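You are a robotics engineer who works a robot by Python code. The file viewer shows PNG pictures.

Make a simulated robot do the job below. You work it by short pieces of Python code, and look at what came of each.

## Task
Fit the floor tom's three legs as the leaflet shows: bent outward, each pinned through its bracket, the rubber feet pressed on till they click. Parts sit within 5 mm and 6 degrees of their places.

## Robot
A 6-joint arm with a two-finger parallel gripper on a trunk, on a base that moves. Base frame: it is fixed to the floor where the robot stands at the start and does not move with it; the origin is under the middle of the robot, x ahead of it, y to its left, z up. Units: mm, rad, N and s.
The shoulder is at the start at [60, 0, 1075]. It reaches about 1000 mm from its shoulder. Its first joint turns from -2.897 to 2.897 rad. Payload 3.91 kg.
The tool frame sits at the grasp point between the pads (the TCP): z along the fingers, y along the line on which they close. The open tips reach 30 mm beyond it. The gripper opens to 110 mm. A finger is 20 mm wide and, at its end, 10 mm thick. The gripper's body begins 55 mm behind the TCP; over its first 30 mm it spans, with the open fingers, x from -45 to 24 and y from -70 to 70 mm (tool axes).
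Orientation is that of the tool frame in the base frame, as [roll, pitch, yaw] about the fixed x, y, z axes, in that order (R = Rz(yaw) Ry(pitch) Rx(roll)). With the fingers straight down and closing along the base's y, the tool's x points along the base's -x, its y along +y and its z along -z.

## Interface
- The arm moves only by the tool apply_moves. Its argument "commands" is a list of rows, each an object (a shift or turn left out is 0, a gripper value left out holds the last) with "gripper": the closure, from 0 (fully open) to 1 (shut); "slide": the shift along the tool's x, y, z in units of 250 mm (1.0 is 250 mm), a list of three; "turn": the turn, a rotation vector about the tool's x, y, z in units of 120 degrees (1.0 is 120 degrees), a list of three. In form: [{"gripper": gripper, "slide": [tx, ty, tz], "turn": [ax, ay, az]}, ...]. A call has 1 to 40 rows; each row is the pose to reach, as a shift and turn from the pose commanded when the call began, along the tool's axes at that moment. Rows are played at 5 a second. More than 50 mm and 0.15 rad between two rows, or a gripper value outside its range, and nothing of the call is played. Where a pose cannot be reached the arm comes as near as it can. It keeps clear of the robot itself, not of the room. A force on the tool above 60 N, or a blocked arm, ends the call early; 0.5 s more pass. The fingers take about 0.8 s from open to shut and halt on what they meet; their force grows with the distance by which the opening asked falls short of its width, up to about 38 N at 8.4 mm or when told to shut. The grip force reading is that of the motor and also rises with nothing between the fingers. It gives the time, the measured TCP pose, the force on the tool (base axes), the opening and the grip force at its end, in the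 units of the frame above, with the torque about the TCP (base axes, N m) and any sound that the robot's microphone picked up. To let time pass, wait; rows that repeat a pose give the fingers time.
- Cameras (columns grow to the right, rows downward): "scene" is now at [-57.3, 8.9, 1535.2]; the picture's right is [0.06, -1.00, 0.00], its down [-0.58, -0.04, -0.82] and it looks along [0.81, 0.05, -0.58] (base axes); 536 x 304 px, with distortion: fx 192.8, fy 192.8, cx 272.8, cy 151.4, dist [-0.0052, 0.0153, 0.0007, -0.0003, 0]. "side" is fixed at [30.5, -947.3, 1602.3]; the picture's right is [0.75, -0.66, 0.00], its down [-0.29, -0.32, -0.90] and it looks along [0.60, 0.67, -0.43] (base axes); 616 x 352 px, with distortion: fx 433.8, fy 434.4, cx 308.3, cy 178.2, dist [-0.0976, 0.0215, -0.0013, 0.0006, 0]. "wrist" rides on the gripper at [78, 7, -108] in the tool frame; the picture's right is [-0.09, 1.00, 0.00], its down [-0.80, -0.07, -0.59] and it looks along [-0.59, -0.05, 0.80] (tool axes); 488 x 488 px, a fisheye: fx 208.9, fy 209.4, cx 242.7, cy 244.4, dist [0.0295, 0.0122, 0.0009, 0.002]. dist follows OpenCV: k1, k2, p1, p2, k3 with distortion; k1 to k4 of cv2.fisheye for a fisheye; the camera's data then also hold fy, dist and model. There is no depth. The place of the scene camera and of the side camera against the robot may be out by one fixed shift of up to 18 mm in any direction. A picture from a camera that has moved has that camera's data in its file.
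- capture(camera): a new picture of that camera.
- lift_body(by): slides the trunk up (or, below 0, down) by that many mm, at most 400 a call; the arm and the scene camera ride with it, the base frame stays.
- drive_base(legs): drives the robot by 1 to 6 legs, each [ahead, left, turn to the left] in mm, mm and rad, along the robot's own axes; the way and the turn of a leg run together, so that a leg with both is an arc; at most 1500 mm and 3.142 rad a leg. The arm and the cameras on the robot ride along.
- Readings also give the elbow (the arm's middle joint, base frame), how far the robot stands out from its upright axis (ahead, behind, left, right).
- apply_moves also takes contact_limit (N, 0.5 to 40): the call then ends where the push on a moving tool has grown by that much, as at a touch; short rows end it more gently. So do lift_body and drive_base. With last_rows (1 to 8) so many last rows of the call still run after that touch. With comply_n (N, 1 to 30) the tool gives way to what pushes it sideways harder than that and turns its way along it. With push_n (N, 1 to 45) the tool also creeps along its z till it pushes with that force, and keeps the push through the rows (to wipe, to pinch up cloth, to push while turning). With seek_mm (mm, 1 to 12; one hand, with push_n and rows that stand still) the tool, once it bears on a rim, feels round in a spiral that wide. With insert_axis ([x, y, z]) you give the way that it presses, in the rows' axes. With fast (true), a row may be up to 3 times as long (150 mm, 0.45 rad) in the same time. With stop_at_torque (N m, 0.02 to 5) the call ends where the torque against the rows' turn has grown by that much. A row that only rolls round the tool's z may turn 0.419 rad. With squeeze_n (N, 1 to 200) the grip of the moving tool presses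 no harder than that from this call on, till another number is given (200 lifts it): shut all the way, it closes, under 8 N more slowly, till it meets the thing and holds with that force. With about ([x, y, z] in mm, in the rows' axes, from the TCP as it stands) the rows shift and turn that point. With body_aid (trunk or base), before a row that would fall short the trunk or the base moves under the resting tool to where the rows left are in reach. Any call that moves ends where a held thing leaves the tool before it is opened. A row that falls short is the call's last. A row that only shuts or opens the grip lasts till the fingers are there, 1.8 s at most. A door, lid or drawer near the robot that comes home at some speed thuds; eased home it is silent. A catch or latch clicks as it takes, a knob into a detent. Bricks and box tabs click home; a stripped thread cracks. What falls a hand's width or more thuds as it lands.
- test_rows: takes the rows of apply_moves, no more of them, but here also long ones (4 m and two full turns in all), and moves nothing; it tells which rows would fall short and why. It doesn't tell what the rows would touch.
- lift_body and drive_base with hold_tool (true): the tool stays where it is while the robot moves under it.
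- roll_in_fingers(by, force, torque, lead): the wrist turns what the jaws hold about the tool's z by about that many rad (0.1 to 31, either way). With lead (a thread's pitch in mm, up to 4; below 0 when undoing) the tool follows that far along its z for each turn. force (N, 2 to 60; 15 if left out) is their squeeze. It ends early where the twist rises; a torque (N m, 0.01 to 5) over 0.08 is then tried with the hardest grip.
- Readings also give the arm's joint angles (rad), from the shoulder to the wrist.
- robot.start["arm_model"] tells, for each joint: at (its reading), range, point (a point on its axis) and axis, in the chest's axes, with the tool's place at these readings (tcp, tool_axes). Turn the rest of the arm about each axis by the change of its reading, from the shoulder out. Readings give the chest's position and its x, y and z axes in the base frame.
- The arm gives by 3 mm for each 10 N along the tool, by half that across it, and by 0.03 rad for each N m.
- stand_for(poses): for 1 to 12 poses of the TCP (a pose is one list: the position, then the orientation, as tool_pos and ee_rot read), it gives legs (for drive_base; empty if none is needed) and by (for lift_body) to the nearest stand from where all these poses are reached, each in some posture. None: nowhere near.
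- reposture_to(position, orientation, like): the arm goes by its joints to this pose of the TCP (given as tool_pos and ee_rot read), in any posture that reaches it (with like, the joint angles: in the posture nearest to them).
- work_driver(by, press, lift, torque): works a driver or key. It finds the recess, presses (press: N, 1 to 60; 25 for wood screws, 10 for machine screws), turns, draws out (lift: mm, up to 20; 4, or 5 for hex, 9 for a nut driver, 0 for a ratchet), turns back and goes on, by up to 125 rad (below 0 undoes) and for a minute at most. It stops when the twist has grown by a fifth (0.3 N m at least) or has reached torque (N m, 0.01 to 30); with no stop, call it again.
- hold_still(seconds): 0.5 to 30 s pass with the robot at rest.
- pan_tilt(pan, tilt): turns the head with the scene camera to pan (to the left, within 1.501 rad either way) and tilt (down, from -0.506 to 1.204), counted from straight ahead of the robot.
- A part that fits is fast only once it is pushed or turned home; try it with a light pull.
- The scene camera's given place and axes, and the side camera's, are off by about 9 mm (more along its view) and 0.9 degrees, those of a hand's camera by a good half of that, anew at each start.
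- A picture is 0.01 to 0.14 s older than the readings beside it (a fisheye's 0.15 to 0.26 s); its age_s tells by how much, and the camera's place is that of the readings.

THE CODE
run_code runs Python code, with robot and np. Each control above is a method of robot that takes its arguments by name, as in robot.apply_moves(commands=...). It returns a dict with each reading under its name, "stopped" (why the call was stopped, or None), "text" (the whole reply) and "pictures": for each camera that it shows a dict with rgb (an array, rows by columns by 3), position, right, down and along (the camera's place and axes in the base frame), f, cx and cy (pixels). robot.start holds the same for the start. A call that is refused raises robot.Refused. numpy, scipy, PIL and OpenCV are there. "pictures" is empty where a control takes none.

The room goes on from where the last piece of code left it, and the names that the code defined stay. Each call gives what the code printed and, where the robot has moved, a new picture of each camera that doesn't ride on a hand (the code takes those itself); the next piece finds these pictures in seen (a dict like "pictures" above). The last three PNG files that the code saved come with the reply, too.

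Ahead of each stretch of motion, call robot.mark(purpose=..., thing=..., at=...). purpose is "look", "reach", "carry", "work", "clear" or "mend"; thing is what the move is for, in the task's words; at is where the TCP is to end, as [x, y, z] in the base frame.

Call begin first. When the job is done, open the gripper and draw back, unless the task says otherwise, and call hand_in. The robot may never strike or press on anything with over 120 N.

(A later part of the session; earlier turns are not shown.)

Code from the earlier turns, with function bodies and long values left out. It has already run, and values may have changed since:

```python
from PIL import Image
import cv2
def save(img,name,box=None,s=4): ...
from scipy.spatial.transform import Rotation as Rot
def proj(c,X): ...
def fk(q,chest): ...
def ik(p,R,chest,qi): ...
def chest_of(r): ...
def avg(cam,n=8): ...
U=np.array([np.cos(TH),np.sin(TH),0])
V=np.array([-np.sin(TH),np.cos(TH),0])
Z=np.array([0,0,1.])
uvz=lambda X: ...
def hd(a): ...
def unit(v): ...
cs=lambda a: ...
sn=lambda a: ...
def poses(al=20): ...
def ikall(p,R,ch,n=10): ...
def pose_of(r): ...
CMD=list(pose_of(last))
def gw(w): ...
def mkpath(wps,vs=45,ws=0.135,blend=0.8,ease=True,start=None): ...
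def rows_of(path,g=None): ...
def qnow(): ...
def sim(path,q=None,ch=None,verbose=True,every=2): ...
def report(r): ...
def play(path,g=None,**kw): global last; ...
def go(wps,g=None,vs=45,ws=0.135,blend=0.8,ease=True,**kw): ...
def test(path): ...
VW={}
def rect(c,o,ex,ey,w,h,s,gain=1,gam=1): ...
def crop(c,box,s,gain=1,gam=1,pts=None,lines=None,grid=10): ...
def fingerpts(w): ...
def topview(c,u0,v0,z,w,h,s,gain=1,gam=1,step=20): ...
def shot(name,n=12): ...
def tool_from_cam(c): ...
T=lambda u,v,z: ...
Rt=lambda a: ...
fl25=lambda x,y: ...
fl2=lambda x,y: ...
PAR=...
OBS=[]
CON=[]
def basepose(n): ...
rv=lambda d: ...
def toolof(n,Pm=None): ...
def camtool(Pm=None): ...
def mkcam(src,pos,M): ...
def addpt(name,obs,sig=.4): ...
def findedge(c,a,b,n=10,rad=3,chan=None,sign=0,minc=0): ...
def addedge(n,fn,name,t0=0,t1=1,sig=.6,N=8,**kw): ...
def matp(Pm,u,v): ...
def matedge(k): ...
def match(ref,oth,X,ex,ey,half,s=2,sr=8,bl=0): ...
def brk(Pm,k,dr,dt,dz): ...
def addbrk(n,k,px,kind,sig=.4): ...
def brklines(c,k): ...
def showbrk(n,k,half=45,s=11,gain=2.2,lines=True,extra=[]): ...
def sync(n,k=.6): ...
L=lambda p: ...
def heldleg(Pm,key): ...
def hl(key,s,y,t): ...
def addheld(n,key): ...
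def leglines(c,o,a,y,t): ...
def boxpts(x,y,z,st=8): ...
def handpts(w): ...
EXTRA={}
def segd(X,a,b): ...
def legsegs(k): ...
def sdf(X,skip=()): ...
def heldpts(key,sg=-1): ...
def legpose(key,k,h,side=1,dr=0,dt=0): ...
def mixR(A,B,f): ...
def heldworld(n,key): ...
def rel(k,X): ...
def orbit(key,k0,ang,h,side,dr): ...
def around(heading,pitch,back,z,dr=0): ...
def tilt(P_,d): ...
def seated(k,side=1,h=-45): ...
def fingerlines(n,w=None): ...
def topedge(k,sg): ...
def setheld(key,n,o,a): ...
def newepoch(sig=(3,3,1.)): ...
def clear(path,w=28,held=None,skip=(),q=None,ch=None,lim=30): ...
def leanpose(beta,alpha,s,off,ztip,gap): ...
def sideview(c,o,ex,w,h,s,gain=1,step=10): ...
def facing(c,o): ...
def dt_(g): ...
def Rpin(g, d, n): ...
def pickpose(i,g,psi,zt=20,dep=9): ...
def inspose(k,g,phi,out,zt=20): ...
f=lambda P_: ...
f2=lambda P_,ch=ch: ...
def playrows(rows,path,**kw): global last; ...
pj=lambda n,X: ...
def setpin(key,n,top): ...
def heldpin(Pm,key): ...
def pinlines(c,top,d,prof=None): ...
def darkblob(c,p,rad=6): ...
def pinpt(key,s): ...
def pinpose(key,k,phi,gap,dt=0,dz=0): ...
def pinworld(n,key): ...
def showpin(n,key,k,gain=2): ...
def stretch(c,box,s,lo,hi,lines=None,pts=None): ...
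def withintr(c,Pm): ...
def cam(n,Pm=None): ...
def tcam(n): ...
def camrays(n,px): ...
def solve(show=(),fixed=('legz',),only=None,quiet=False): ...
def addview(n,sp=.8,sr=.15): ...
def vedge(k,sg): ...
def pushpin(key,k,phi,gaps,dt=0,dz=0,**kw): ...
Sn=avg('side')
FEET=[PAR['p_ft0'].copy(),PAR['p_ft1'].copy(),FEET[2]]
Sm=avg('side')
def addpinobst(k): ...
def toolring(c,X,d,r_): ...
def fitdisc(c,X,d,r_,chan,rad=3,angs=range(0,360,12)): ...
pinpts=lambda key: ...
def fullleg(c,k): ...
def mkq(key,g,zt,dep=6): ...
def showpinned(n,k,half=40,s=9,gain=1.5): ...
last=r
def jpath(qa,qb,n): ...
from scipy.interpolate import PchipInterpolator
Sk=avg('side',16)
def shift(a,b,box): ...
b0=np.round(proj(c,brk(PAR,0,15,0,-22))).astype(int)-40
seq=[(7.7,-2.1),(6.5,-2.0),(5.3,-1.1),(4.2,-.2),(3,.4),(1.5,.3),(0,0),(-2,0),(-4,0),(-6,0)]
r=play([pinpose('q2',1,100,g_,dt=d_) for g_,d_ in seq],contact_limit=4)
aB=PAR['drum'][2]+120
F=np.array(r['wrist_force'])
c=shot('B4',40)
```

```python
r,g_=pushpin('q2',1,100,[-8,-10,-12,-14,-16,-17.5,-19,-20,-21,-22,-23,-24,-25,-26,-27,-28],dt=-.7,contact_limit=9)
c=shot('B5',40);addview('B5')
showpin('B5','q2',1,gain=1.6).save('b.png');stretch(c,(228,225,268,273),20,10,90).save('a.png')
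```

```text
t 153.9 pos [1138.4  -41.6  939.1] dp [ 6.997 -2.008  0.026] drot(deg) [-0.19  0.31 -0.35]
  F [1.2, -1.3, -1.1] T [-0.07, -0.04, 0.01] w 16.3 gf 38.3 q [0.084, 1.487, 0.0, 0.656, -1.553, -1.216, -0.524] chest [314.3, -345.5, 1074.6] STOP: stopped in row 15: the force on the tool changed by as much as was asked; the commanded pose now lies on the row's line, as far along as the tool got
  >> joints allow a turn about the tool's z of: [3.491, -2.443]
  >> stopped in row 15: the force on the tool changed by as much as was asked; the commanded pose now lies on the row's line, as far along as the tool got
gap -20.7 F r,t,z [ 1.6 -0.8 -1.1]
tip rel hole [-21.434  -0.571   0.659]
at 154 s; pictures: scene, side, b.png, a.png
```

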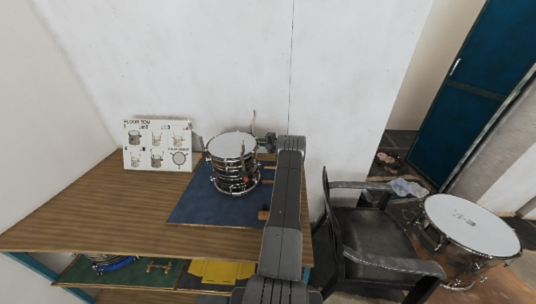

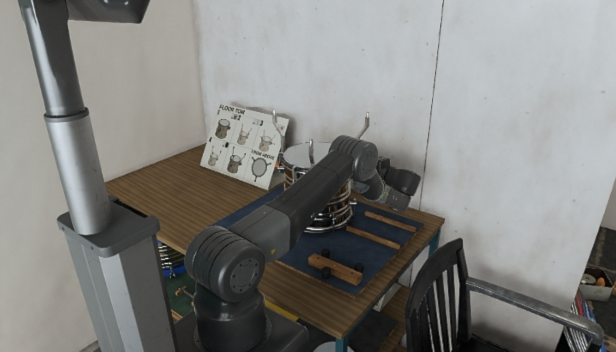

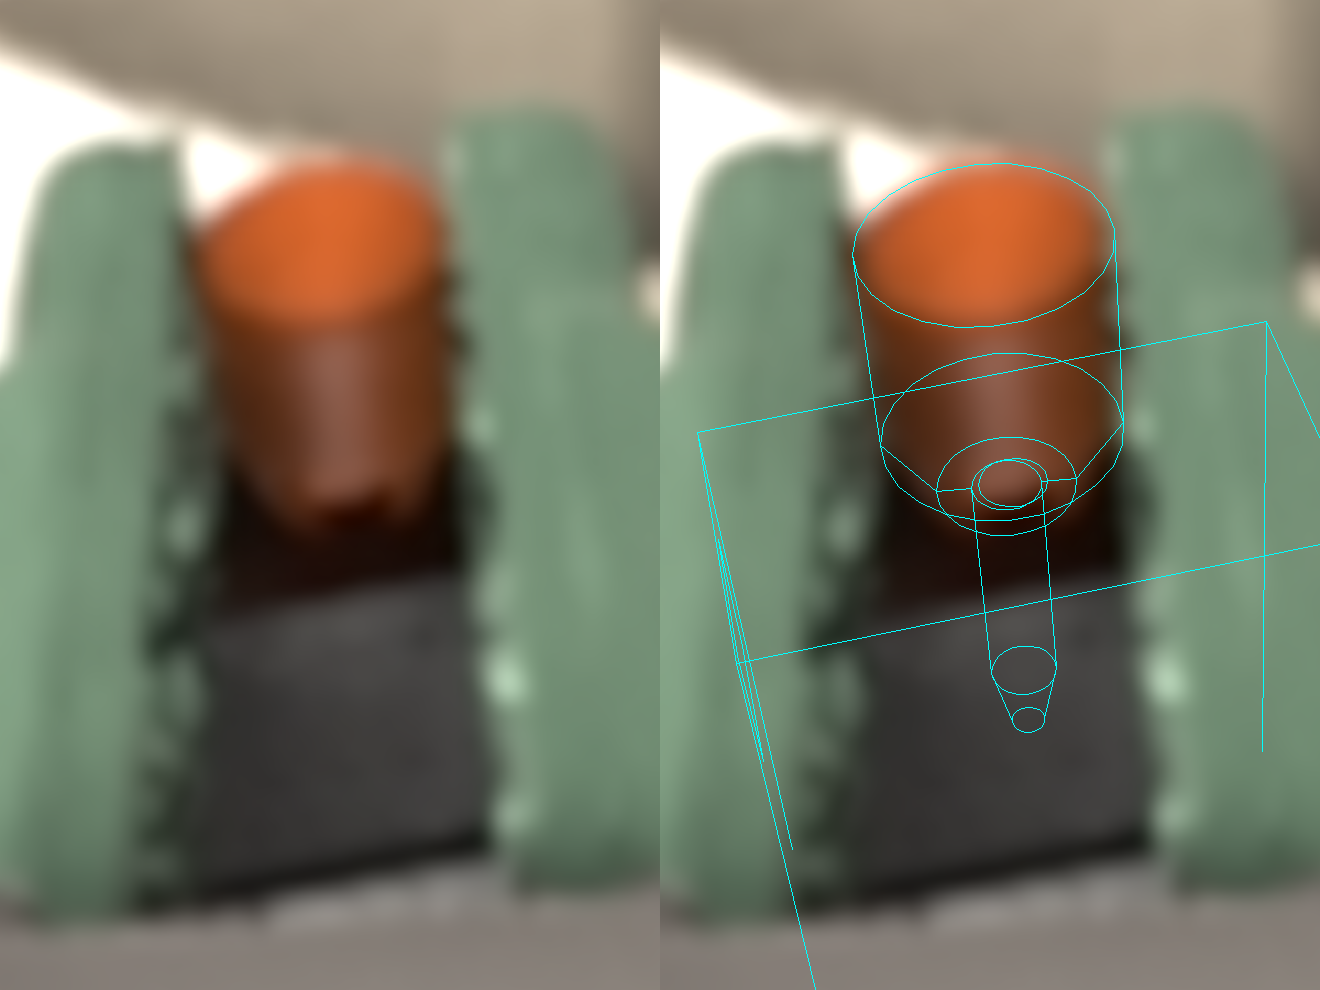

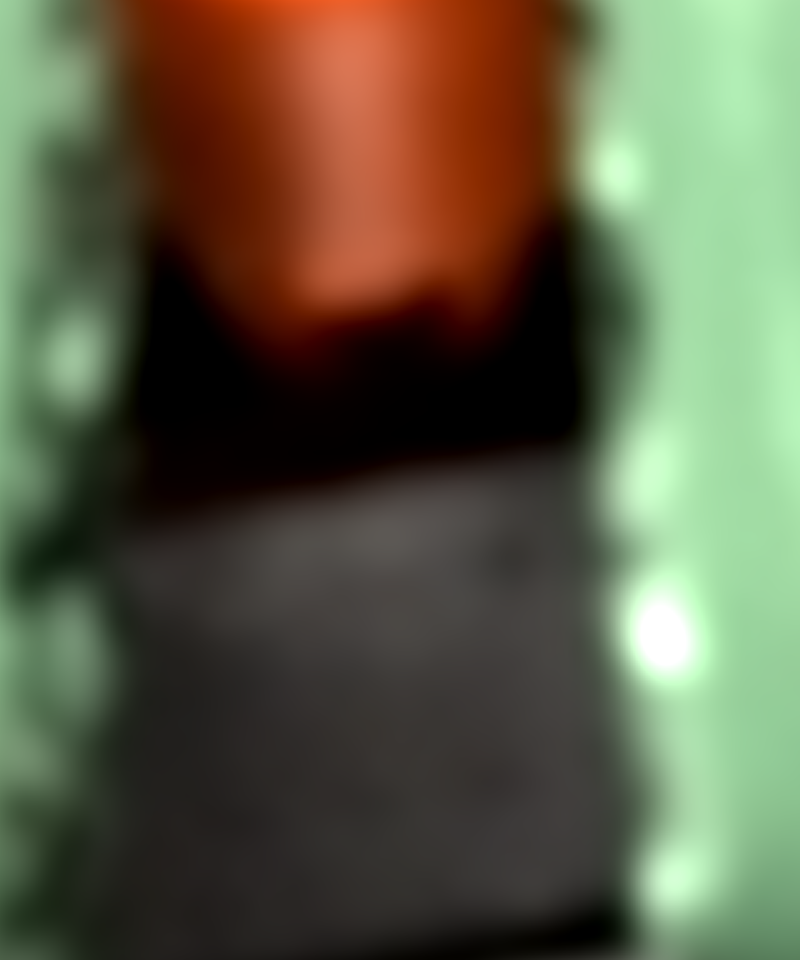

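```python
addpinobst(1);ch=chest_of(last)
FEET=[PAR['p_ft0'].copy(),PAR['p_ft1'].copy(),FEET[2]];print([uvz(f_) for f_ in FEET])
SH=fk(qnow(),ch)[2][1]
def headto(X): d=X-SH;return np.degrees(np.arctan2(d[1],d[0]))
GF=36
def footpick(i,psi=None,zt=19,dep=5):
    R=Rpin(GF,-Z,hd((headto(FEET[i]) if psi is None else psi)+180));return FEET[i]-dep*Z-zt*R[:,2],R
def jointrows(Qw,vs=34,ws=.13,js=.2,start=True):
    Qw=np.array(Qw);tt_=np.r_[0,np.cumsum(np.linalg.norm(np.diff(Qw,axis=0)*[3,3,2,1,1,1],axis=1))];Qd=PchipInterpolator(tt_,Qw)(np.linspace(0,tt_[-1],600))
    Pd=[fk(q,ch)[:2] for q in Qd]
    s_=np.r_[0,np.cumsum([max(np.linalg.norm(b[0]-a[0])/vs,Rot.from_matrix(b[1]@a[1].T).magnitude()/ws,np.abs(q2-q1).max()/js) for a,b,q1,q2 in zip(Pd,Pd[1:],Qd,Qd[1:])])]
    n=int(s_[-1]+2.5);w=np.ones(n);w[[0,-1]]=.45;w[[1,-2]]=.8
    idx=np.searchsorted(s_,np.cumsum(w)/w.sum()*s_[-1]-1e-9);return [Pd[i] for i in idx],Qd[idx]
def IK(P_,qi):
    q,e=ik(*P_,ch,np.array(qi,float));assert e<.5,(q,e);return q
for i in range(3):
    q=IK(footpick(i),[0,1,1.9,0,-.4,0]);clear([footpick(i)],38,q=q,lim=22)
for k in range(3):
    X=brk(PAR,k,36,0,187+30+8);R=Rpin(GF,-Z,hd(headto(X)+180));q=IK((X-5*Z-19*R[:,2],R),[-.3,.8,.8,0,.8,0]);clear([(X-33*Z-19*R[:,2],R)],38,q=q,lim=40)
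qa=qnow();p0,R0_=fk(qa,ch)[:2]
w1=(p0-40*R0_[:,2]+4*hd(aB),R0_);q1=IK(w1,qa)
Pk=footpick(1);pre=(Pk[0]-36*Pk[1][:,2]+4*Z,Pk[1]);qp=IK(pre,[0,1,1.9,0,-.4,0])
qm=(q1+qp)/2;qm[1]-=.25;qm[0]=.13
jp,Qd=jointrows([q1,qm,qp]);print(np.c_[np.array([uvz(p) for p,R in jp]).round(),Qd.round(2)]);clear(jp,38,q=q1,lim=40)
```

```text
[array([ 756.605, -333.307,  811.125]), array([ 753.021, -454.199,  811.126]), array([ 679.74 , -391.523,  810.751])]
rows 1 ikerr 0.0 maxstep 0 qend [-0.34  0.98  1.98  0.26 -0.46 -0.08] min|q5| 0.46 margin [2.52 1.08 0.67 2.61 1.55 2.92]
   {('fing', 'table'): (10.3, 0), ('fing', 'foot0'): (5.0, 0), ('fing', 'block10'): (9.0, 0)}
rows 1 ikerr 0.0 maxstep 0 qend [-0.08  0.98  2.    0.25 -0.47 -0.07] min|q5| 0.47 margin [2.78 1.08 0.66 2.61 1.53 2.93]
   {('fing', 'table'): (10.3, 0), ('fing', 'foot1'): (4.7, 0), ('fing', 'block10'): (9.1, 0)}
rows 1 ikerr 0.0 maxstep 0 qend [-0.28  1.03  2.21  0.23 -0.72  0.03] min|q5| 0.72 margin [2.58 1.03 0.45 2.63 1.29 2.97]
   {('fing', 'table'): (10.0, 0), ('fing', 'foot2'): (5.0, 0), ('fing', 'block-10'): (3.8, 0)}
rows 1 ikerr 0.0 maxstep 0.08 qend [-0.46  0.26  1.7  -0.19  0.57  0.29] min|q5| 0.57 margin [2.4  1.73 0.95 2.67 1.44 2.71]
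   {('fing', 'leg0'): (11.1, 0)}
rows 1 ikerr 0.0 maxstep 0.08 qend [-0.26  1.01  0.47 -0.07  1.03  0.11] min|q5| 1.03 margin [2.6  1.05 0.44 2.8  0.97 2.89]
   {('fing', 'leg1'): (11.1, 0)}
rows 1 ikerr 0.0 maxstep 0.07 qend [-0.67  0.88  0.72 -0.08  0.91  0.13] min|q5| 0.91 margin [2.19 1.18 0.69 2.79 1.09 2.88]
   {('fing', 'leg2'): (11.1, 0)}
[[1096.   -320.    963.      0.14    1.43    0.73   -1.55   -1.25   -0.54]
 [1101.   -324.    988.      0.14    1.39    0.76   -1.51   -1.23   -0.53]
 [1104.   -331.   1020.      0.14    1.34    0.8    -1.46   -1.21   -0.52]
 [1107.   -339.   1052.      0.14    1.28    0.84   -1.4    -1.18   -0.5 ]
 [1107.   -348.   1083.      0.14    1.23    0.89   -1.33   -1.15   -0.49]
 [1106.   -359.   1114.      0.14    1.17    0.95   -1.25   -1.12   -0.47]
 [1101.   -373.   1143.      0.14    1.1     1.02   -1.16   -1.08   -0.45]
 [1094.   -389.   1162.      0.14    1.05    1.09   -1.06   -1.04   -0.42]
 [1086.   -405.   1170.      0.14    1.      1.16   -0.96   -0.99   -0.4 ]
 [1078.   -420.   1169.      0.13    0.96    1.22   -0.87   -0.95   -0.38]
 [1068.   -436.   1159.      0.13    0.94    1.29   -0.79   -0.92   -0.36]
 [1057.   -450.   1142.      0.13    0.92    1.35   -0.7    -0.88   -0.34]
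 [1044.   -463.   1118.      0.13    0.91    1.41   -0.62   -0.84   -0.32]
 [1029.   -472.   1093.      0.12    0.91    1.47   -0.54   -0.81   -0.3 ]
 [1012.   -478.   1066.      0.11    0.9     1.52   -0.46   -0.77   -0.28]
 [ 993.   -480.   1040.      0.1     0.9     1.58   -0.39   -0.74   -0.26]
 [ 971.   -480.   1015.      0.08    0.89    1.63   -0.31   -0.71   -0.24]
 [ 948.   -478.    990.      0.06    0.89    1.69   -0.24   -0.67   -0.22]
 [ 925.   -475.    969.      0.05    0.89    1.74   -0.17   -0.64   -0.21]
 [ 900.   -472.    947.      0.03    0.88    1.79   -0.1    -0.61   -0.19]
 [ 873.   -468.    928.      0.01    0.88    1.84   -0.04   -0.58   -0.17]
 [ 846.   -464.    910.     -0.01    0.88    1.88    0.03   -0.56   -0.16]
 [ 817.   -460.    894.     -0.03    0.88    1.93    0.09   -0.53   -0.14]
 [ 789.   -457.    880.     -0.05    0.88    1.97    0.15   -0.5    -0.13]
 [ 758.   -454.    867.     -0.07    0.88    2.02    0.21   -0.48   -0.11]
 [ 733.   -452.    858.     -0.09    0.88    2.05    0.26   -0.45   -0.1 ]
 [ 721.   -451.    855.     -0.09    0.88    2.07    0.29   -0.44   -0.09]]
rows 27 ikerr 0.0 maxstep 0.1 qend [-0.09  0.88  2.07  0.29 -0.44 -0.09] min|q5| 0.44 margin [2.72 0.63 0.58 1.31 0.75 2.46]
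   {('fing', 'brk1'): (32.3, 0), ('fing', 'leg1'): (36.1, 0), ('fing', 'pinin1'): (26.3, 0), ('fore', 'chair'): (13.5, 0), ('wrist', 'chair'): (30.5, 0), ('cam', 'chair'): (16.6, 17), ('body', 'chair'): (22.7, 21), ('fing', 'foot1'): (18.0, 25), ('fing', 'block10'): (18.8, 26), ('fing', 'block-10'): (27.8, 26)}
at 154 s; pictures: none, as the robot has not moved
```

```python
_sdf=sdf
def sdf(X,skip=()):
    D=_sdf(X,skip);D['chair']=np.linalg.norm(np.maximum(np.c_[X@V+585,X[:,2]-860,600-X@U],0),axis=1);return D
CMD[0],CMD[1]=pinpose('q2',1,100,-22,dt=-.7);p0,R0_=CMD
w1=(p0-40*R0_[:,2]+5*hd(aB),R0_)
robot.mark(purpose='clear',thing='third pin',at=L(w1[0]))
r=play([(p0,R0_)]+mkpath([w1],vs=18),g=gw(38))
c=shot('B6',30);addview('B6');sync('B6',.8);showpinned('B6',1).save('a.png')
path=mkpath([(T(990,-410,930),mixR(R0_,Pk[1],.3)),(T(810,-450,895),mixR(R0_,Pk[1],.75)),pre],vs=30,blend=1.2);q=clear(path,38,lim=35);sim(path);test(path)
```

```text
t 155.7 pos [1135.9  -80.7  948.3] dp [0.952 1.319 2.347] drot(deg) [-0.14  0.3   0.05]
  F [-0.6, 0.2, -0.3] T [0.02, 0.0, -0.02] w 38.4 gf 0.0 q [0.14, 1.461, 0.0, 0.695, -1.585, -1.271, -0.536] chest [314.1, -345.5, 1074.6] STOP: None
  >> joints allow a turn about the tool's z of: [3.491, -2.443]
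sync [0.2 1.  1.7] [-0.11  0.31  0.02]
rows 21 ikerr 0.0 maxstep 0.14 qend [-0.09  0.88  2.07  0.29 -0.44 -0.09] min|q5| 0.44 margin [2.68 0.63 0.58 1.32 0.76 2.39]
   {('fing', 'brk1'): (32.2, 0), ('fing', 'pinin1'): (34.6, 0), ('cam', 'chair'): (25.5, 6), ('fing', 'foot1'): (19.0, 19), ('fing', 'block10'): (18.8, 20), ('fing', 'block-10'): (27.8, 20)}
0 [1129.  -90.  946.] [ 0.14  1.43  0.79 -1.54 -1.25 -0.56] 0.0
2 [1103. -126.  941.] [ 0.16  1.33  1.07 -1.37 -1.19 -0.61] 0.0
4 [1075. -164.  935.] [ 0.18  1.24  1.3  -1.18 -1.14 -0.62] 0.0
6 [1044. -196.  928.] [ 0.18  1.17  1.5  -0.99 -1.1  -0.6 ] 0.0
8 [1007. -216.  920.] [ 0.15  1.11  1.67 -0.78 -1.05 -0.57] 0.0
10 [ 969. -234.  912.] [ 0.11  1.05  1.81 -0.56 -0.99 -0.51] 0.0
12 [ 931. -251.  904.] [ 0.06  1.    1.92 -0.36 -0.92 -0.43] 0.0
14 [ 894. -267.  895.] [ 0.01  0.95  2.   -0.17 -0.82 -0.33] 0.0
16 [ 857. -278.  882.] [-0.04  0.91  2.04  0.01 -0.69 -0.23] 0.0
18 [ 822. -286.  865.] [-0.08  0.89  2.06  0.18 -0.54 -0.14] 0.0
20 [ 799. -291.  855.] [-0.09  0.88  2.07  0.29 -0.44 -0.09] 0.0
every row is in reach
at 156 s; pictures: scene, side, a.png
```

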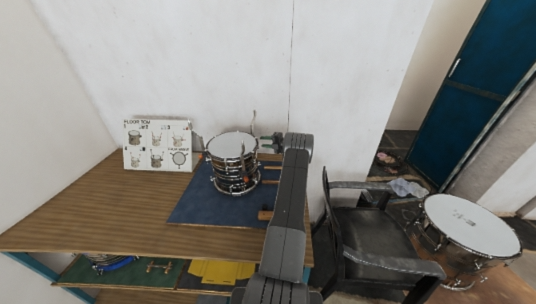

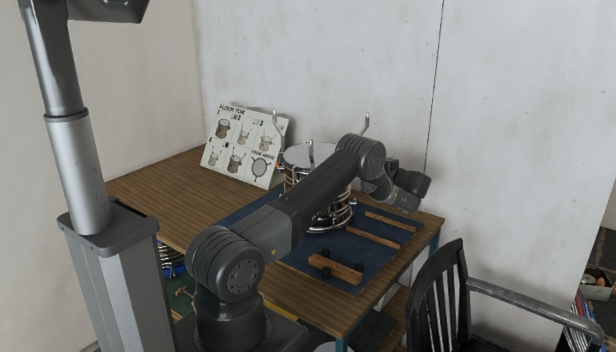

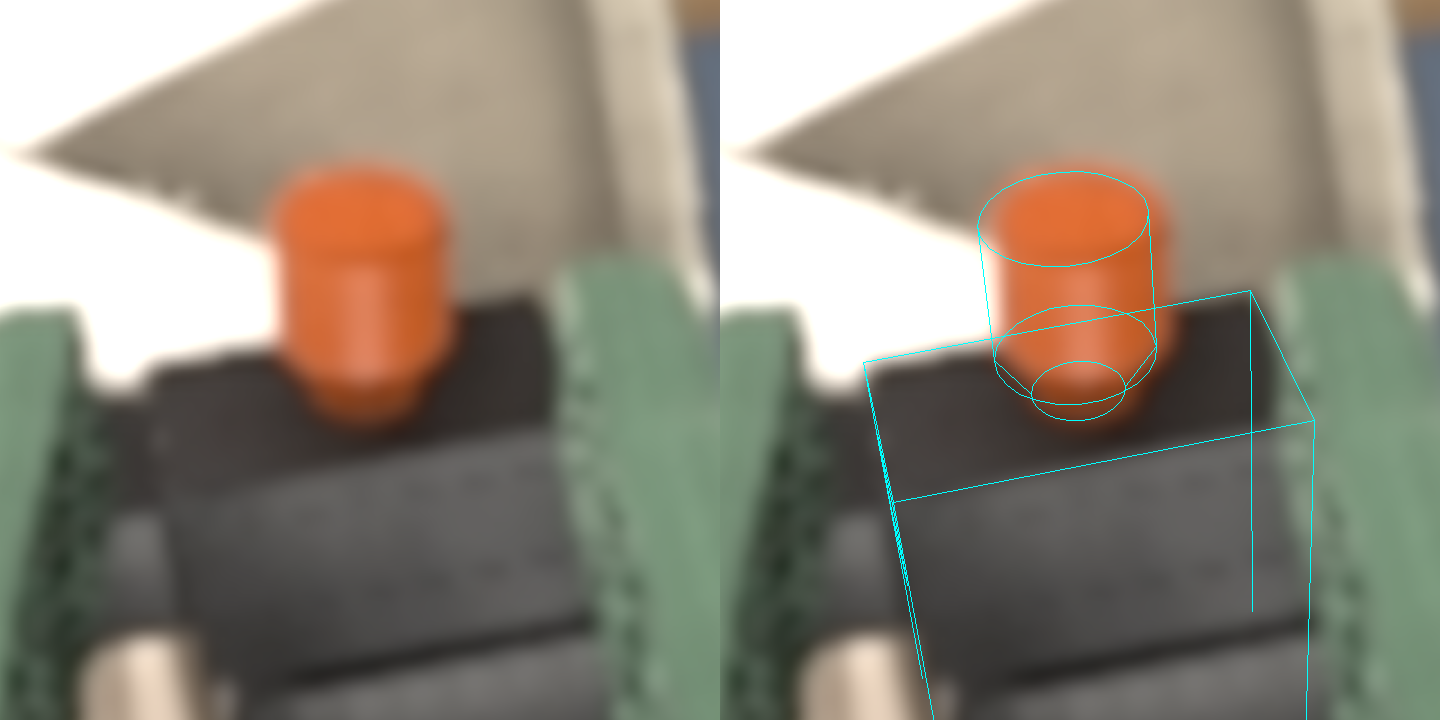

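```python
robot.mark(purpose='reach',thing='first rubber foot',at=L(Pk[0]))
r=play(path)
c=shot('F1',30);addview('F1');save(c['rgb'][::-1,::-1],'a.png',None,2)
FPROF=[(0,12),(4,13),(30,10)]
def showfoot(c,top,d,half=35,s=10,gain=2.5,extra=[]):
    p=np.round(proj(c,top+15*d)).astype(int);box=(p[0]-half,p[1]-half,p[0]+half,p[1]+half);print('box',box[:2])
    return Image.fromarray(np.hstack([np.array(crop(c,box,s,gain=gain,gam=.8,lines=l)) for l in(None,pinlines(c,top,d,FPROF)+extra)]))
showfoot(cam('F1'),FEET[1],-Z).save('b.png');showfoot(cam('F1'),FEET[2],-Z).save('c.png')
```

```text
t 160.9 pos [ 799.5 -291.5  852.1] dp [ 0.663 -0.522 -2.522] drot(deg) [-0.42  0.2  -0.04]
  F [0.3, 0.1, -0.3] T [0.01, 0.01, -0.03] w 38.4 gf 0.0 q [-0.089, 0.885, 0.0, 2.059, 0.29, -0.436, -0.105] chest [313.1, -345.6, 1074.0] STOP: None
  >> joints allow a turn about the tool's z of: [2.967, -2.793]
box (np.int64(210), np.int64(157))
box (np.int64(293), np.int64(84))
at 161 s; pictures: scene, side, a.png, b.png, c.png
```

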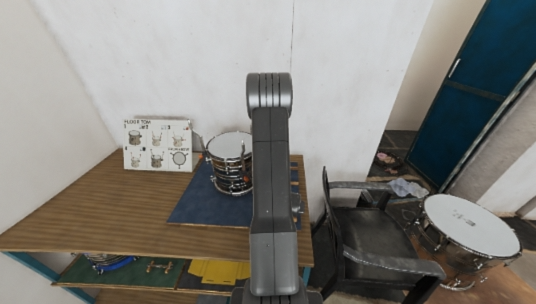

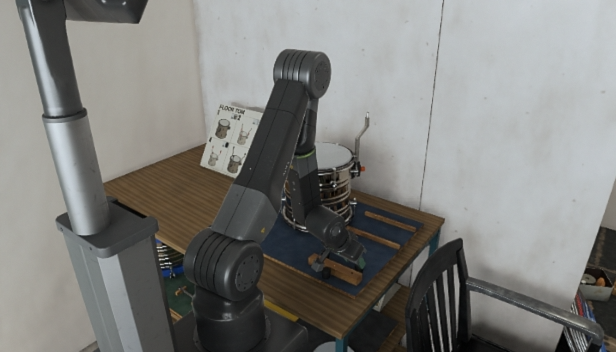

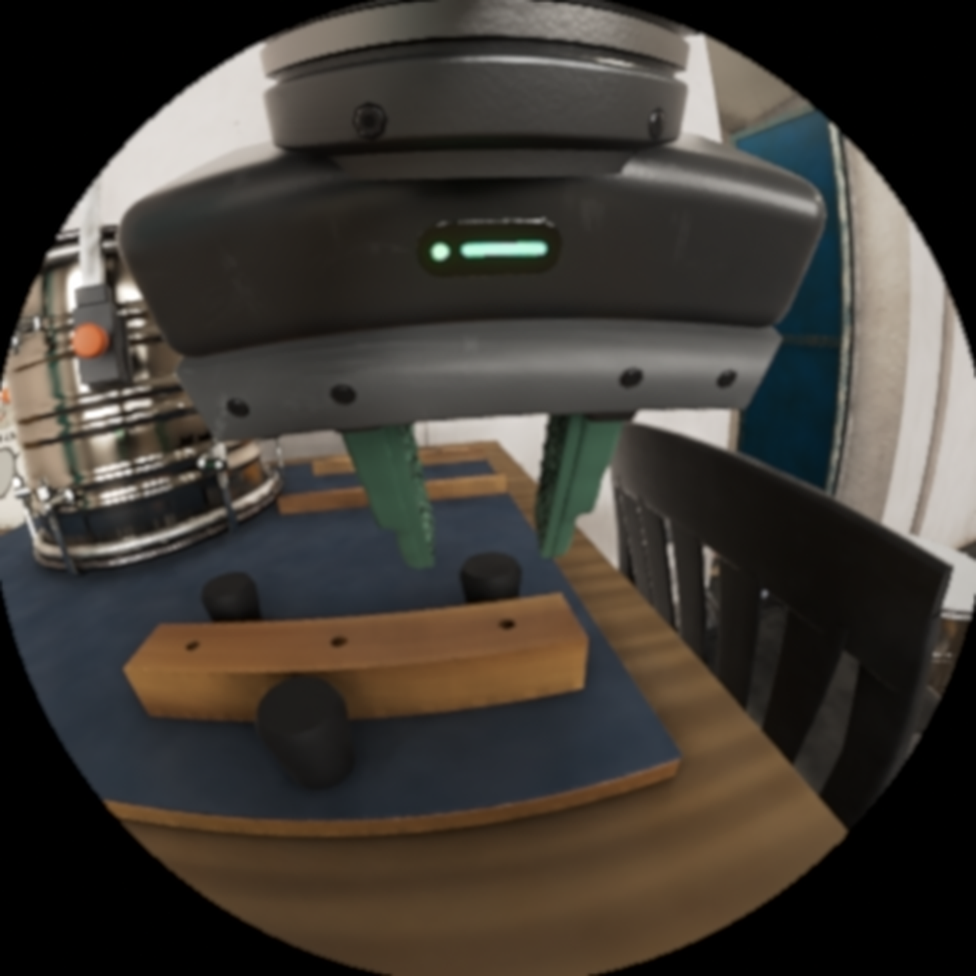

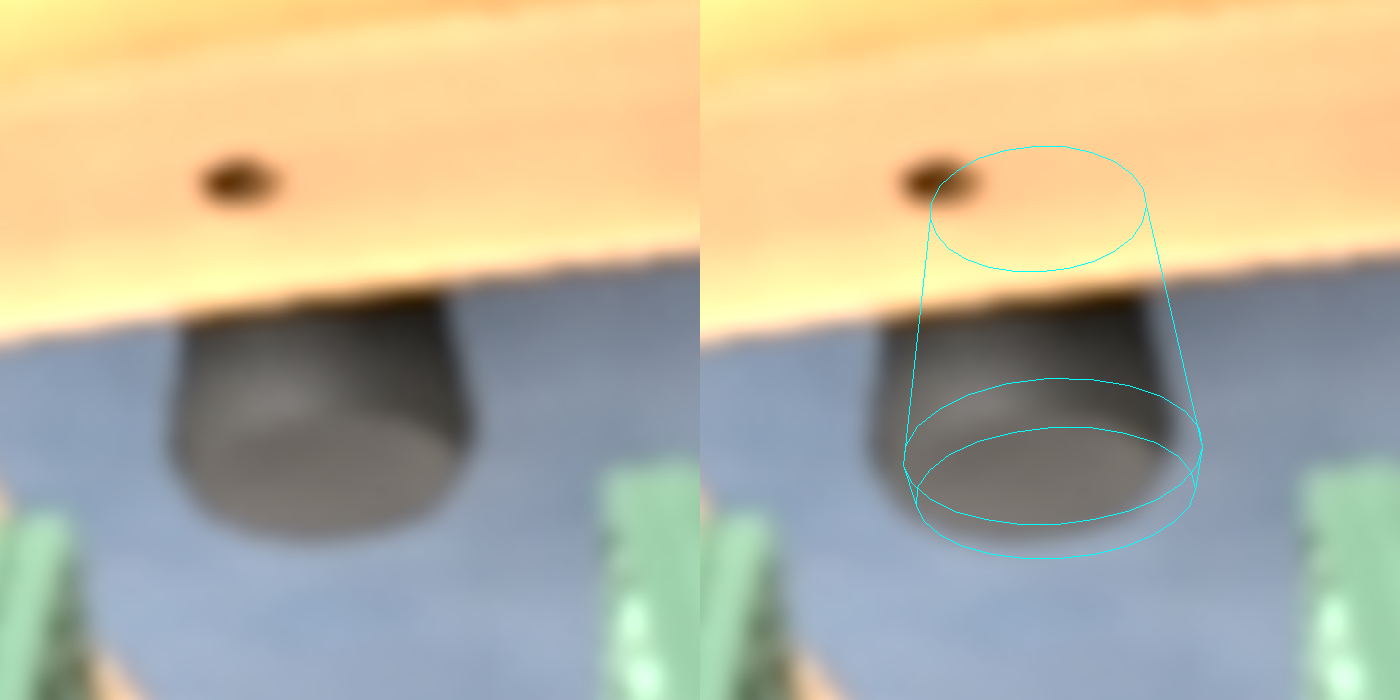

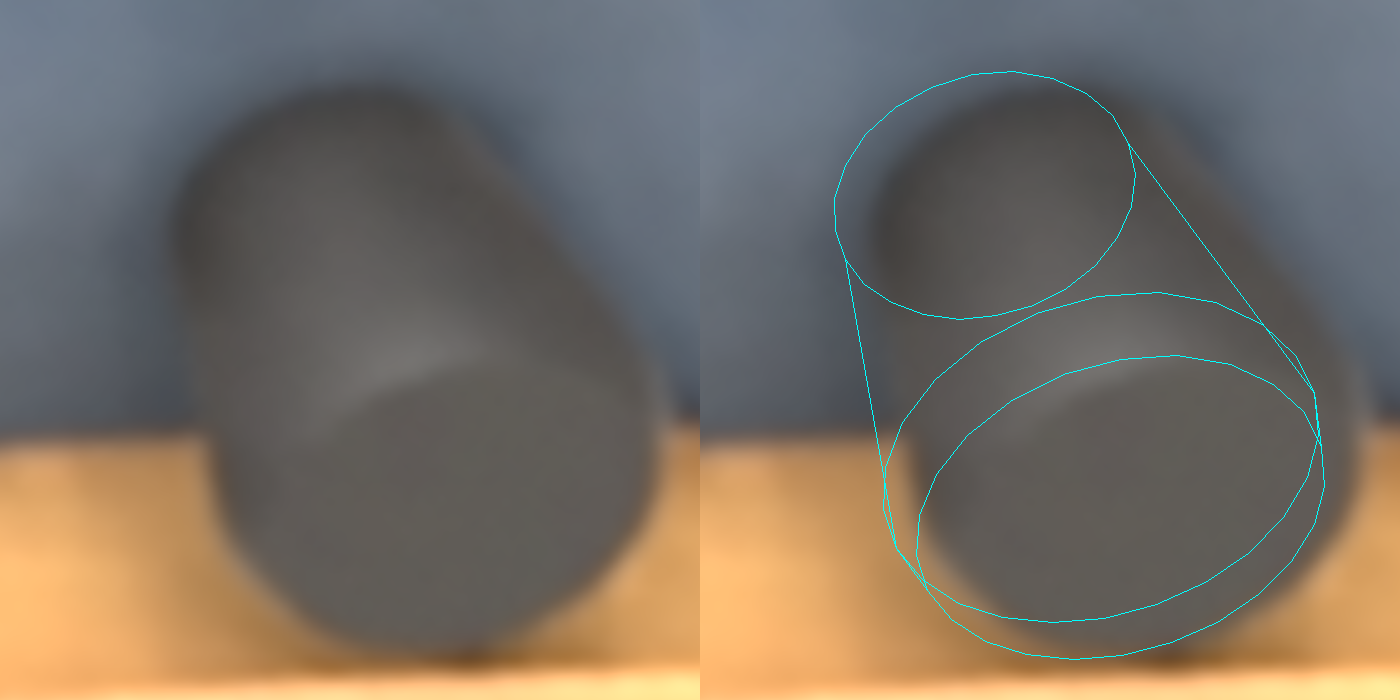

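```python
addview('F1',1.2,.2)
OBS.append(('F1',lambda Pm:Pm['p_ft1'],np.array([242.2,204.8]),.3,'ft1'))
OBS.append(('F1',lambda Pm:Pm['p_bh0'],darkblob(VW['F1'],fl2(192,646),6),.4,'bh0'))
OBS.append(('F1',lambda Pm:np.r_[Pm['p_pin2'][:2],Pm['p_bh0'][2]],np.array([234,175.2]),.5,'bh2'))
OBS.append(('F1',lambda Pm:np.r_[Pm['p_pin1'][:2],Pm['p_bh0'][2]],darkblob(VW['F1'],fl2(338,641),7),.5,'bh1'))
addpt('ft2',[('F1',(338.2,135.0)),pj('P1',FEET[2])],.5);CON.append(lambda Pm:(Pm['p_ft2'][2]-Pm['p_ft1'][2])/.1)
addedge('F1',matedge(2),'mat2',.02,.22,N=5,chan=[1,0,-.5],rad=3.5,sig=.8);addedge('F1',matedge(4),'mat4',.02,.2,N=4,chan=[1,0,-.5],rad=5,sig=.8)
solve(show=['he','drum','v_F1','mat'])
FEET=[PAR['p_ft%d'%i].copy() for i in range(3)];print([uvz(f_) for f_ in FEET])
FPROF=[(0,11.8),(3.5,13.2),(30,10.3)]
showfoot(cam('F1'),FEET[2],-Z).save('c.png')
CMD[0],CMD[1]=toolof('F1')
Pk=footpick(1,zt=17,dep=4.5)
path=mkpath([(Pk[0]-14*Pk[1][:,2],Pk[1]),Pk],vs=14,blend=.3)
r=play(path)
c=shot('F2',30);addview('F2')
tt=Pk[1].T@(FEET[1]-Pk[0]);showfoot(tcam('F2'),tt,dt_(GF)).save('b.png')
```

```text
cost 93.6 836 outliers [('C1', 'pin2', [0.1, 1.0]), ('P1', 'ft2', [-0.4, 1.5]), ('A9', 'pin1', [-1.6, -0.3])]
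he [-2.16  0.92 -1.72 -0.28  0.19  0.01] +- [0.29 0.44 0.62 0.18 0.18 0.07]
mat [ 780.49   -0.85  666.79 1137.21 -489.54  112.24] +- [1.08 0.11 1.2  1.06 2.   2.11]
drum [ 970.68   39.29 -139.17  152.77  956.92] +- [1.37 1.13 0.46 0.34 0.36]
v_F1 [ 0.12  1.6   1.07  0.06 -0.09 -0.  ] +- [0.65 0.73 0.83 0.17 0.2  0.17]
[array([ 756.634, -333.408,  810.681]), array([ 752.786, -455.203,  810.685]), array([ 680.506, -387.898,  810.724])]
box (np.int64(296), np.int64(83))
t 162.4 pos [ 821.7 -290.9  819.9] dp [ 0.666 -1.169 -0.038] drot(deg) [ 0.23 -0.13  0.13]
  F [1.3, 0.5, 0.5] T [0.0, 0.01, -0.02] w 38.4 gf 0.1 q [-0.066, 0.993, 0.0, 1.993, 0.22, -0.482, -0.051] chest [313.1, -345.5, 1074.1] STOP: None
  >> joints allow a turn about the tool's z of: [2.967, -2.967]
box (np.int64(209), np.int64(178))
at 162 s; pictures: scene, side, c.png, b.png
```

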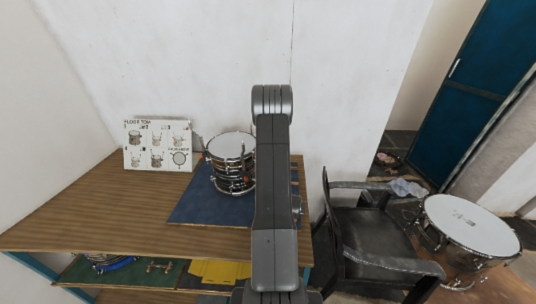

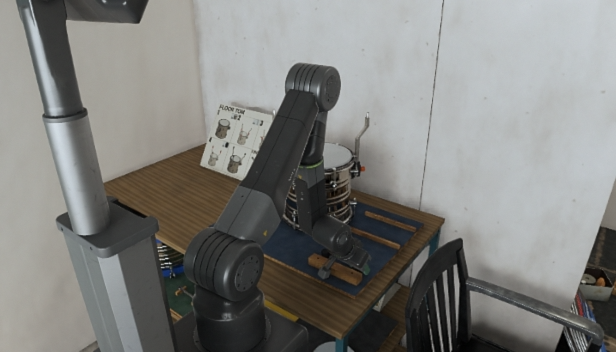

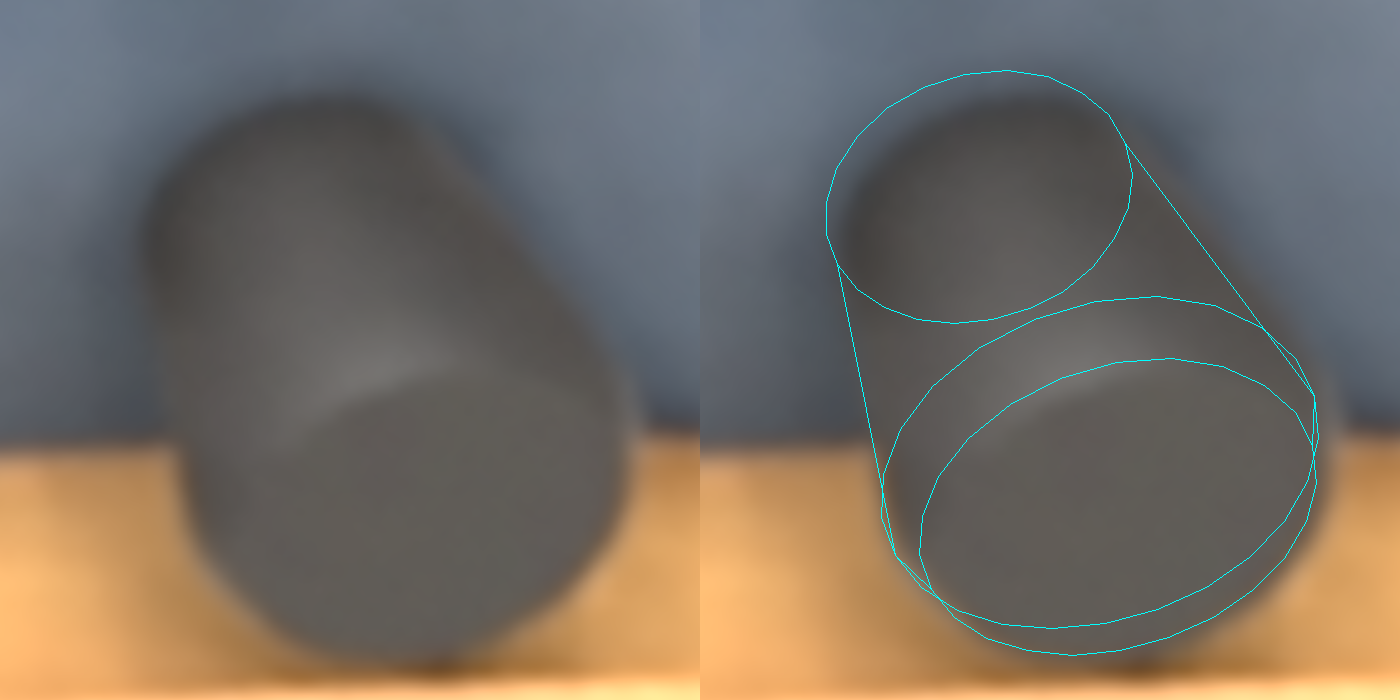

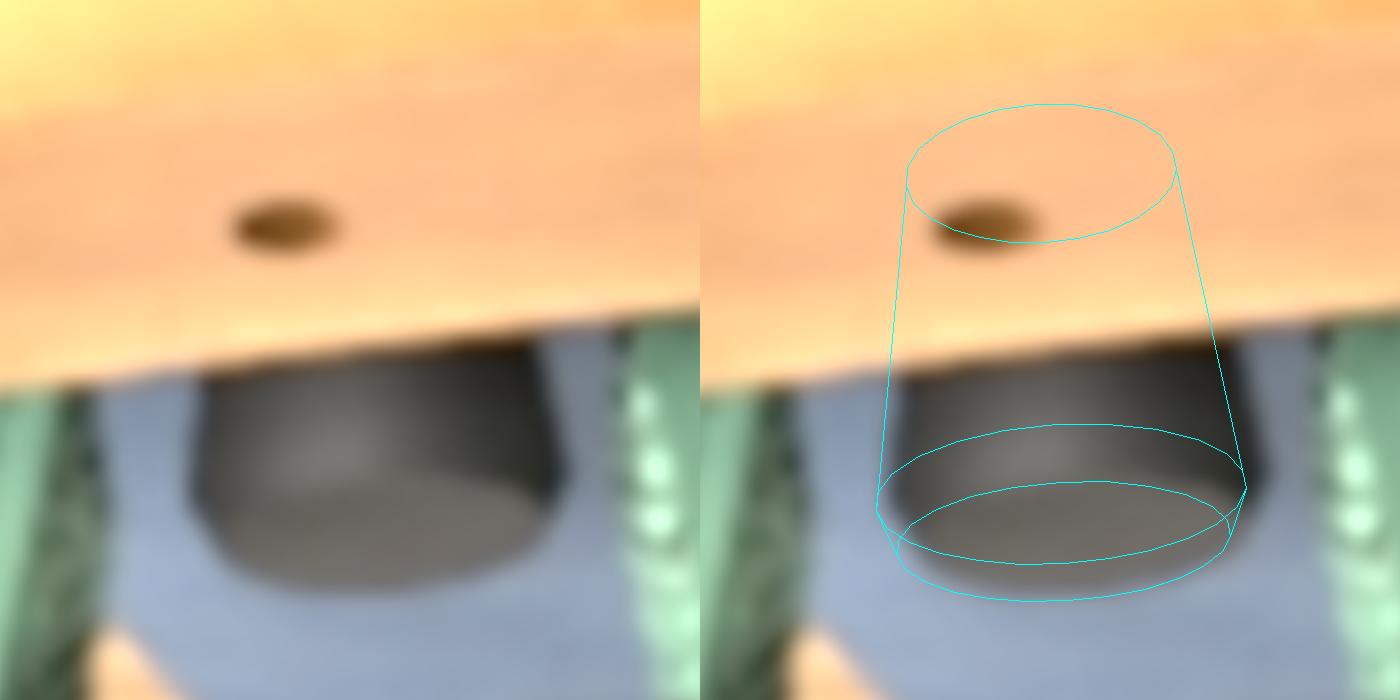

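```python
Pk=(Pk[0]+1.3*Pk[1][:,1],Pk[1])
r=play([Pk,Pk],g=1.0)
c=shot('F3');addview('F3')
setpin('f1','F3',FEET[1])
t,d=pinworld('F3','f1')
save(showfoot(cam('F3'),t,d,half=45,s=8),'a.png') if False else showfoot(cam('F3'),t,d,half=45,s=8).save('a.png')
Image.fromarray(np.clip(c['rgb'],0,255).astype('uint8')).resize((976,976)).save('b.png')
```

```text
t 163.0 pos [ 821.2 -289.6  819.2] dp [ 0.294 -1.163 -0.738] drot(deg) [ 0.08 -0.03  0.03]
  F [-0.5, -0.8, 1.0] T [-0.03, 0.06, 0.0] w 25.6 gf 38.0 q [-0.072, 0.993, 0.0, 1.99, 0.23, -0.476, -0.054] chest [312.9, -345.7, 1074.1] STOP: None
  >> joints allow a turn about the tool's z of: [2.967, -2.967]
top [-2.193 -0.778 12.935] d [ 0.588 -0.002  0.809]
box (np.int64(199), np.int64(168))
at 163 s; pictures: scene, side, a.png, b.png
```

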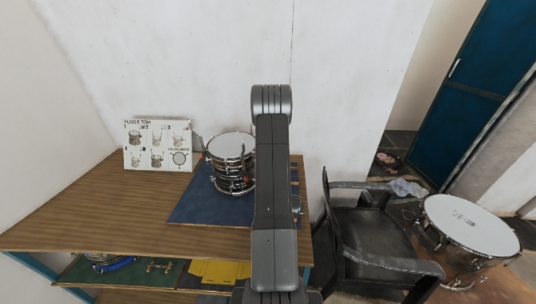

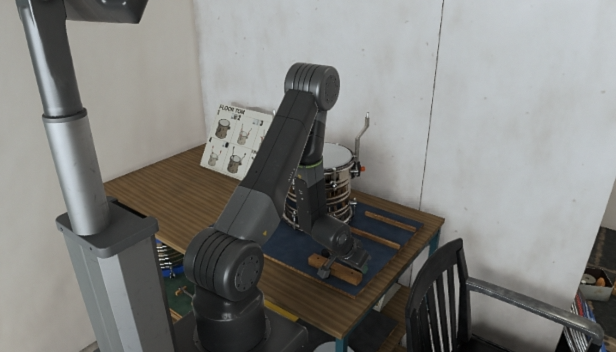

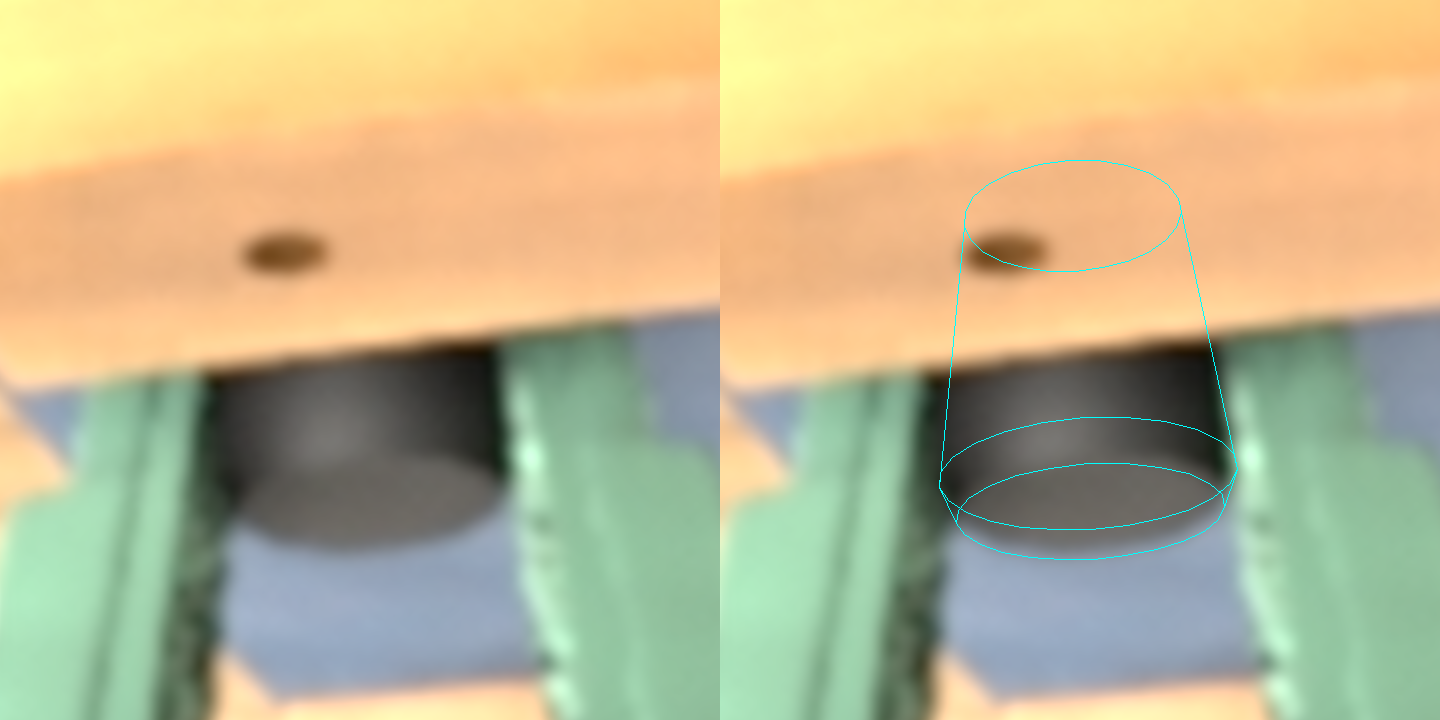

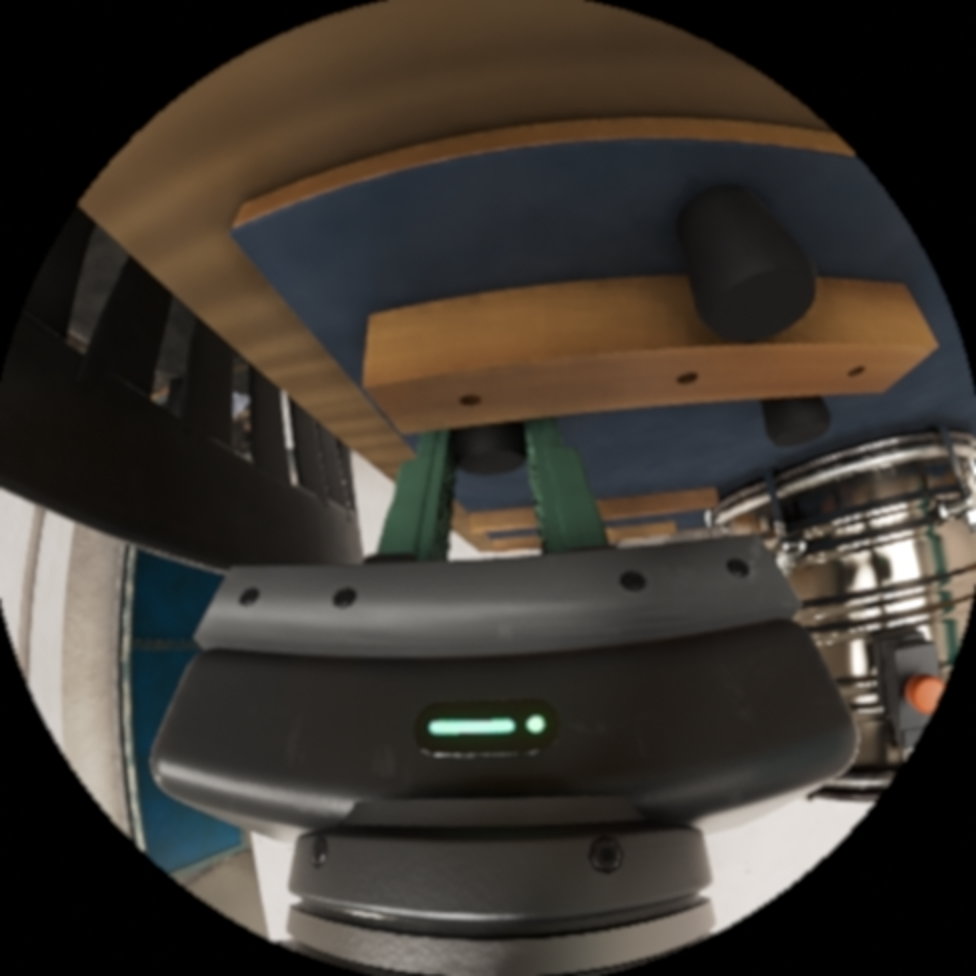

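```python
def tipof(k,h=186.5): return brk(PAR,k,36,0,h)
def footpose(key,tip,gap,psi=None,H=30,ax=-Z):
    """tool pose with foot's bottom centre 'gap' above tip"""
    t,d=heldpin(PAR,key)
    R=Rpin(GF,-Z,hd((headto(tip) if psi is None else psi)+180))
    dw=R@d;w=np.cross(dw,ax);R=Rot.from_rotvec(w).as_matrix()@R
    return tip-gap*ax-R@(t+H*d),R
def footpts(key):
    t,d=heldpin(PAR,key);a=unit(np.cross(d,[0,1,0]));b=np.cross(d,a)
    return np.array([t+s*d+r_*(cs(x)*a+sn(x)*b) for s,r_ in FPROF+[(17,12)] for x in range(0,360,30)])
EXTRA.pop('foot1',None)
print(list(EXTRA))
PA=footpose('f1',tipof(0),14)
q0=qnow();p0,R0=fk(q0,ch)[:2]
print(p0,CMD[0],PA[0])
qA=IK(PA,np.array([-0.46,0.26,1.7,-0.19,0.57,0.29]));print(qA)
PM=(PA[0]+12*Z-70*PA[1][:,1],Rot.from_rotvec(-0.05*Z).as_matrix()@PA[1]);qM=IK(PM,qA);print(qM)
q1=IK((p0+30*Z,R0),q0);q2=IK((p0+70*Z,R0),q1);print(q0,q1,q2)
path,Q=jointrows([q0,q1,qM])
for (p,R),q in zip(path,Q): print(p.round(0),(R@heldpin(PAR,'f1')[1]).round(2),q.round(2))
clear(path,26,held=footpts('f1'))
```

```text
['foot0', 'foot2', 'block-10', 'block10', 'pinin0', 'pinin2', 'pinin1']
[ 475.744  101.83  1199.232] [ 820.906 -288.437  819.938] [ 819.628  -88.661 1196.586]
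[ 0.744  0.893  2.262  0.063 -1.268 -0.849]
[ 0.907  0.891  2.207  0.177 -1.224 -1.032]
[-0.072  0.993  1.99   0.23  -0.476 -0.054] [-0.073  0.978  1.925  0.227 -0.396  0.16 ] [-0.074  0.966  1.828  0.227 -0.288  0.16 ]
[ 476.  102. 1207.] [-0.55 -0.21 -0.81] [-0.07  0.99  1.97  0.23 -0.45  0.01]
[ 476.  102. 1221.] [-0.57 -0.16 -0.81] [-0.07  0.98  1.94  0.23 -0.42  0.1 ]
[ 487.   96. 1238.] [-0.57 -0.09 -0.81] [-0.05  0.96  1.93  0.22 -0.4   0.16]
[ 517.   87. 1244.] [-0.57 -0.05 -0.82] [ 0.02  0.94  1.93  0.21 -0.42  0.13]
[ 548.   77. 1246.] [-0.56 -0.01 -0.83] [ 0.09  0.93  1.94  0.21 -0.45  0.08]
[ 578.   66. 1246.] [-0.54  0.02 -0.84] [ 0.16  0.92  1.96  0.21 -0.49  0.03]
[ 608.   54. 1244.] [-0.52  0.05 -0.85] [ 0.23  0.91  1.97  0.2  -0.53 -0.04]
[ 636.   42. 1241.] [-0.5   0.07 -0.87] [ 0.3   0.91  1.99  0.2  -0.58 -0.11]
[ 665.   27. 1238.] [-0.47  0.08 -0.88] [ 0.37  0.9   2.01  0.2  -0.64 -0.19]
[ 693.   11. 1235.] [-0.43  0.1  -0.9 ] [ 0.44  0.9   2.03  0.19 -0.7  -0.28]
[ 719.   -7. 1231.] [-0.39  0.1  -0.92] [ 0.5   0.9   2.05  0.19 -0.76 -0.37]
[ 745.  -26. 1227.] [-0.34  0.1  -0.93] [ 0.57  0.9   2.07  0.19 -0.83 -0.46]
[ 769.  -46. 1223.] [-0.29  0.1  -0.95] [ 0.64  0.89  2.1   0.19 -0.9  -0.56]
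[ 792.  -69. 1219.] [-0.23  0.08 -0.97] [ 0.7   0.89  2.12  0.18 -0.97 -0.67]
[ 812.  -92. 1216.] [-0.16  0.07 -0.98] [ 0.76  0.89  2.15  0.18 -1.05 -0.78]
[ 832. -118. 1212.] [-0.09  0.04 -0.99] [ 0.83  0.89  2.17  0.18 -1.12 -0.89]
[ 846. -138. 1210.] [-0.03  0.02 -1.  ] [ 0.88  0.89  2.19  0.18 -1.19 -0.98]
[ 853. -150. 1209.] [-0. -0. -1.] [ 0.91  0.89  2.21  0.18 -1.22 -1.03]
rows 18 ikerr 0.0 maxstep 0.11 qend [ 0.91  0.9   2.2   0.18 -1.22 -1.04] min|q5| 0.4 margin [1.95 1.07 0.45 2.63 0.79 1.97]
   {('held', 'leg0'): (27.6, 14)}
at 163 s; pictures: none, as the robot has not moved
```

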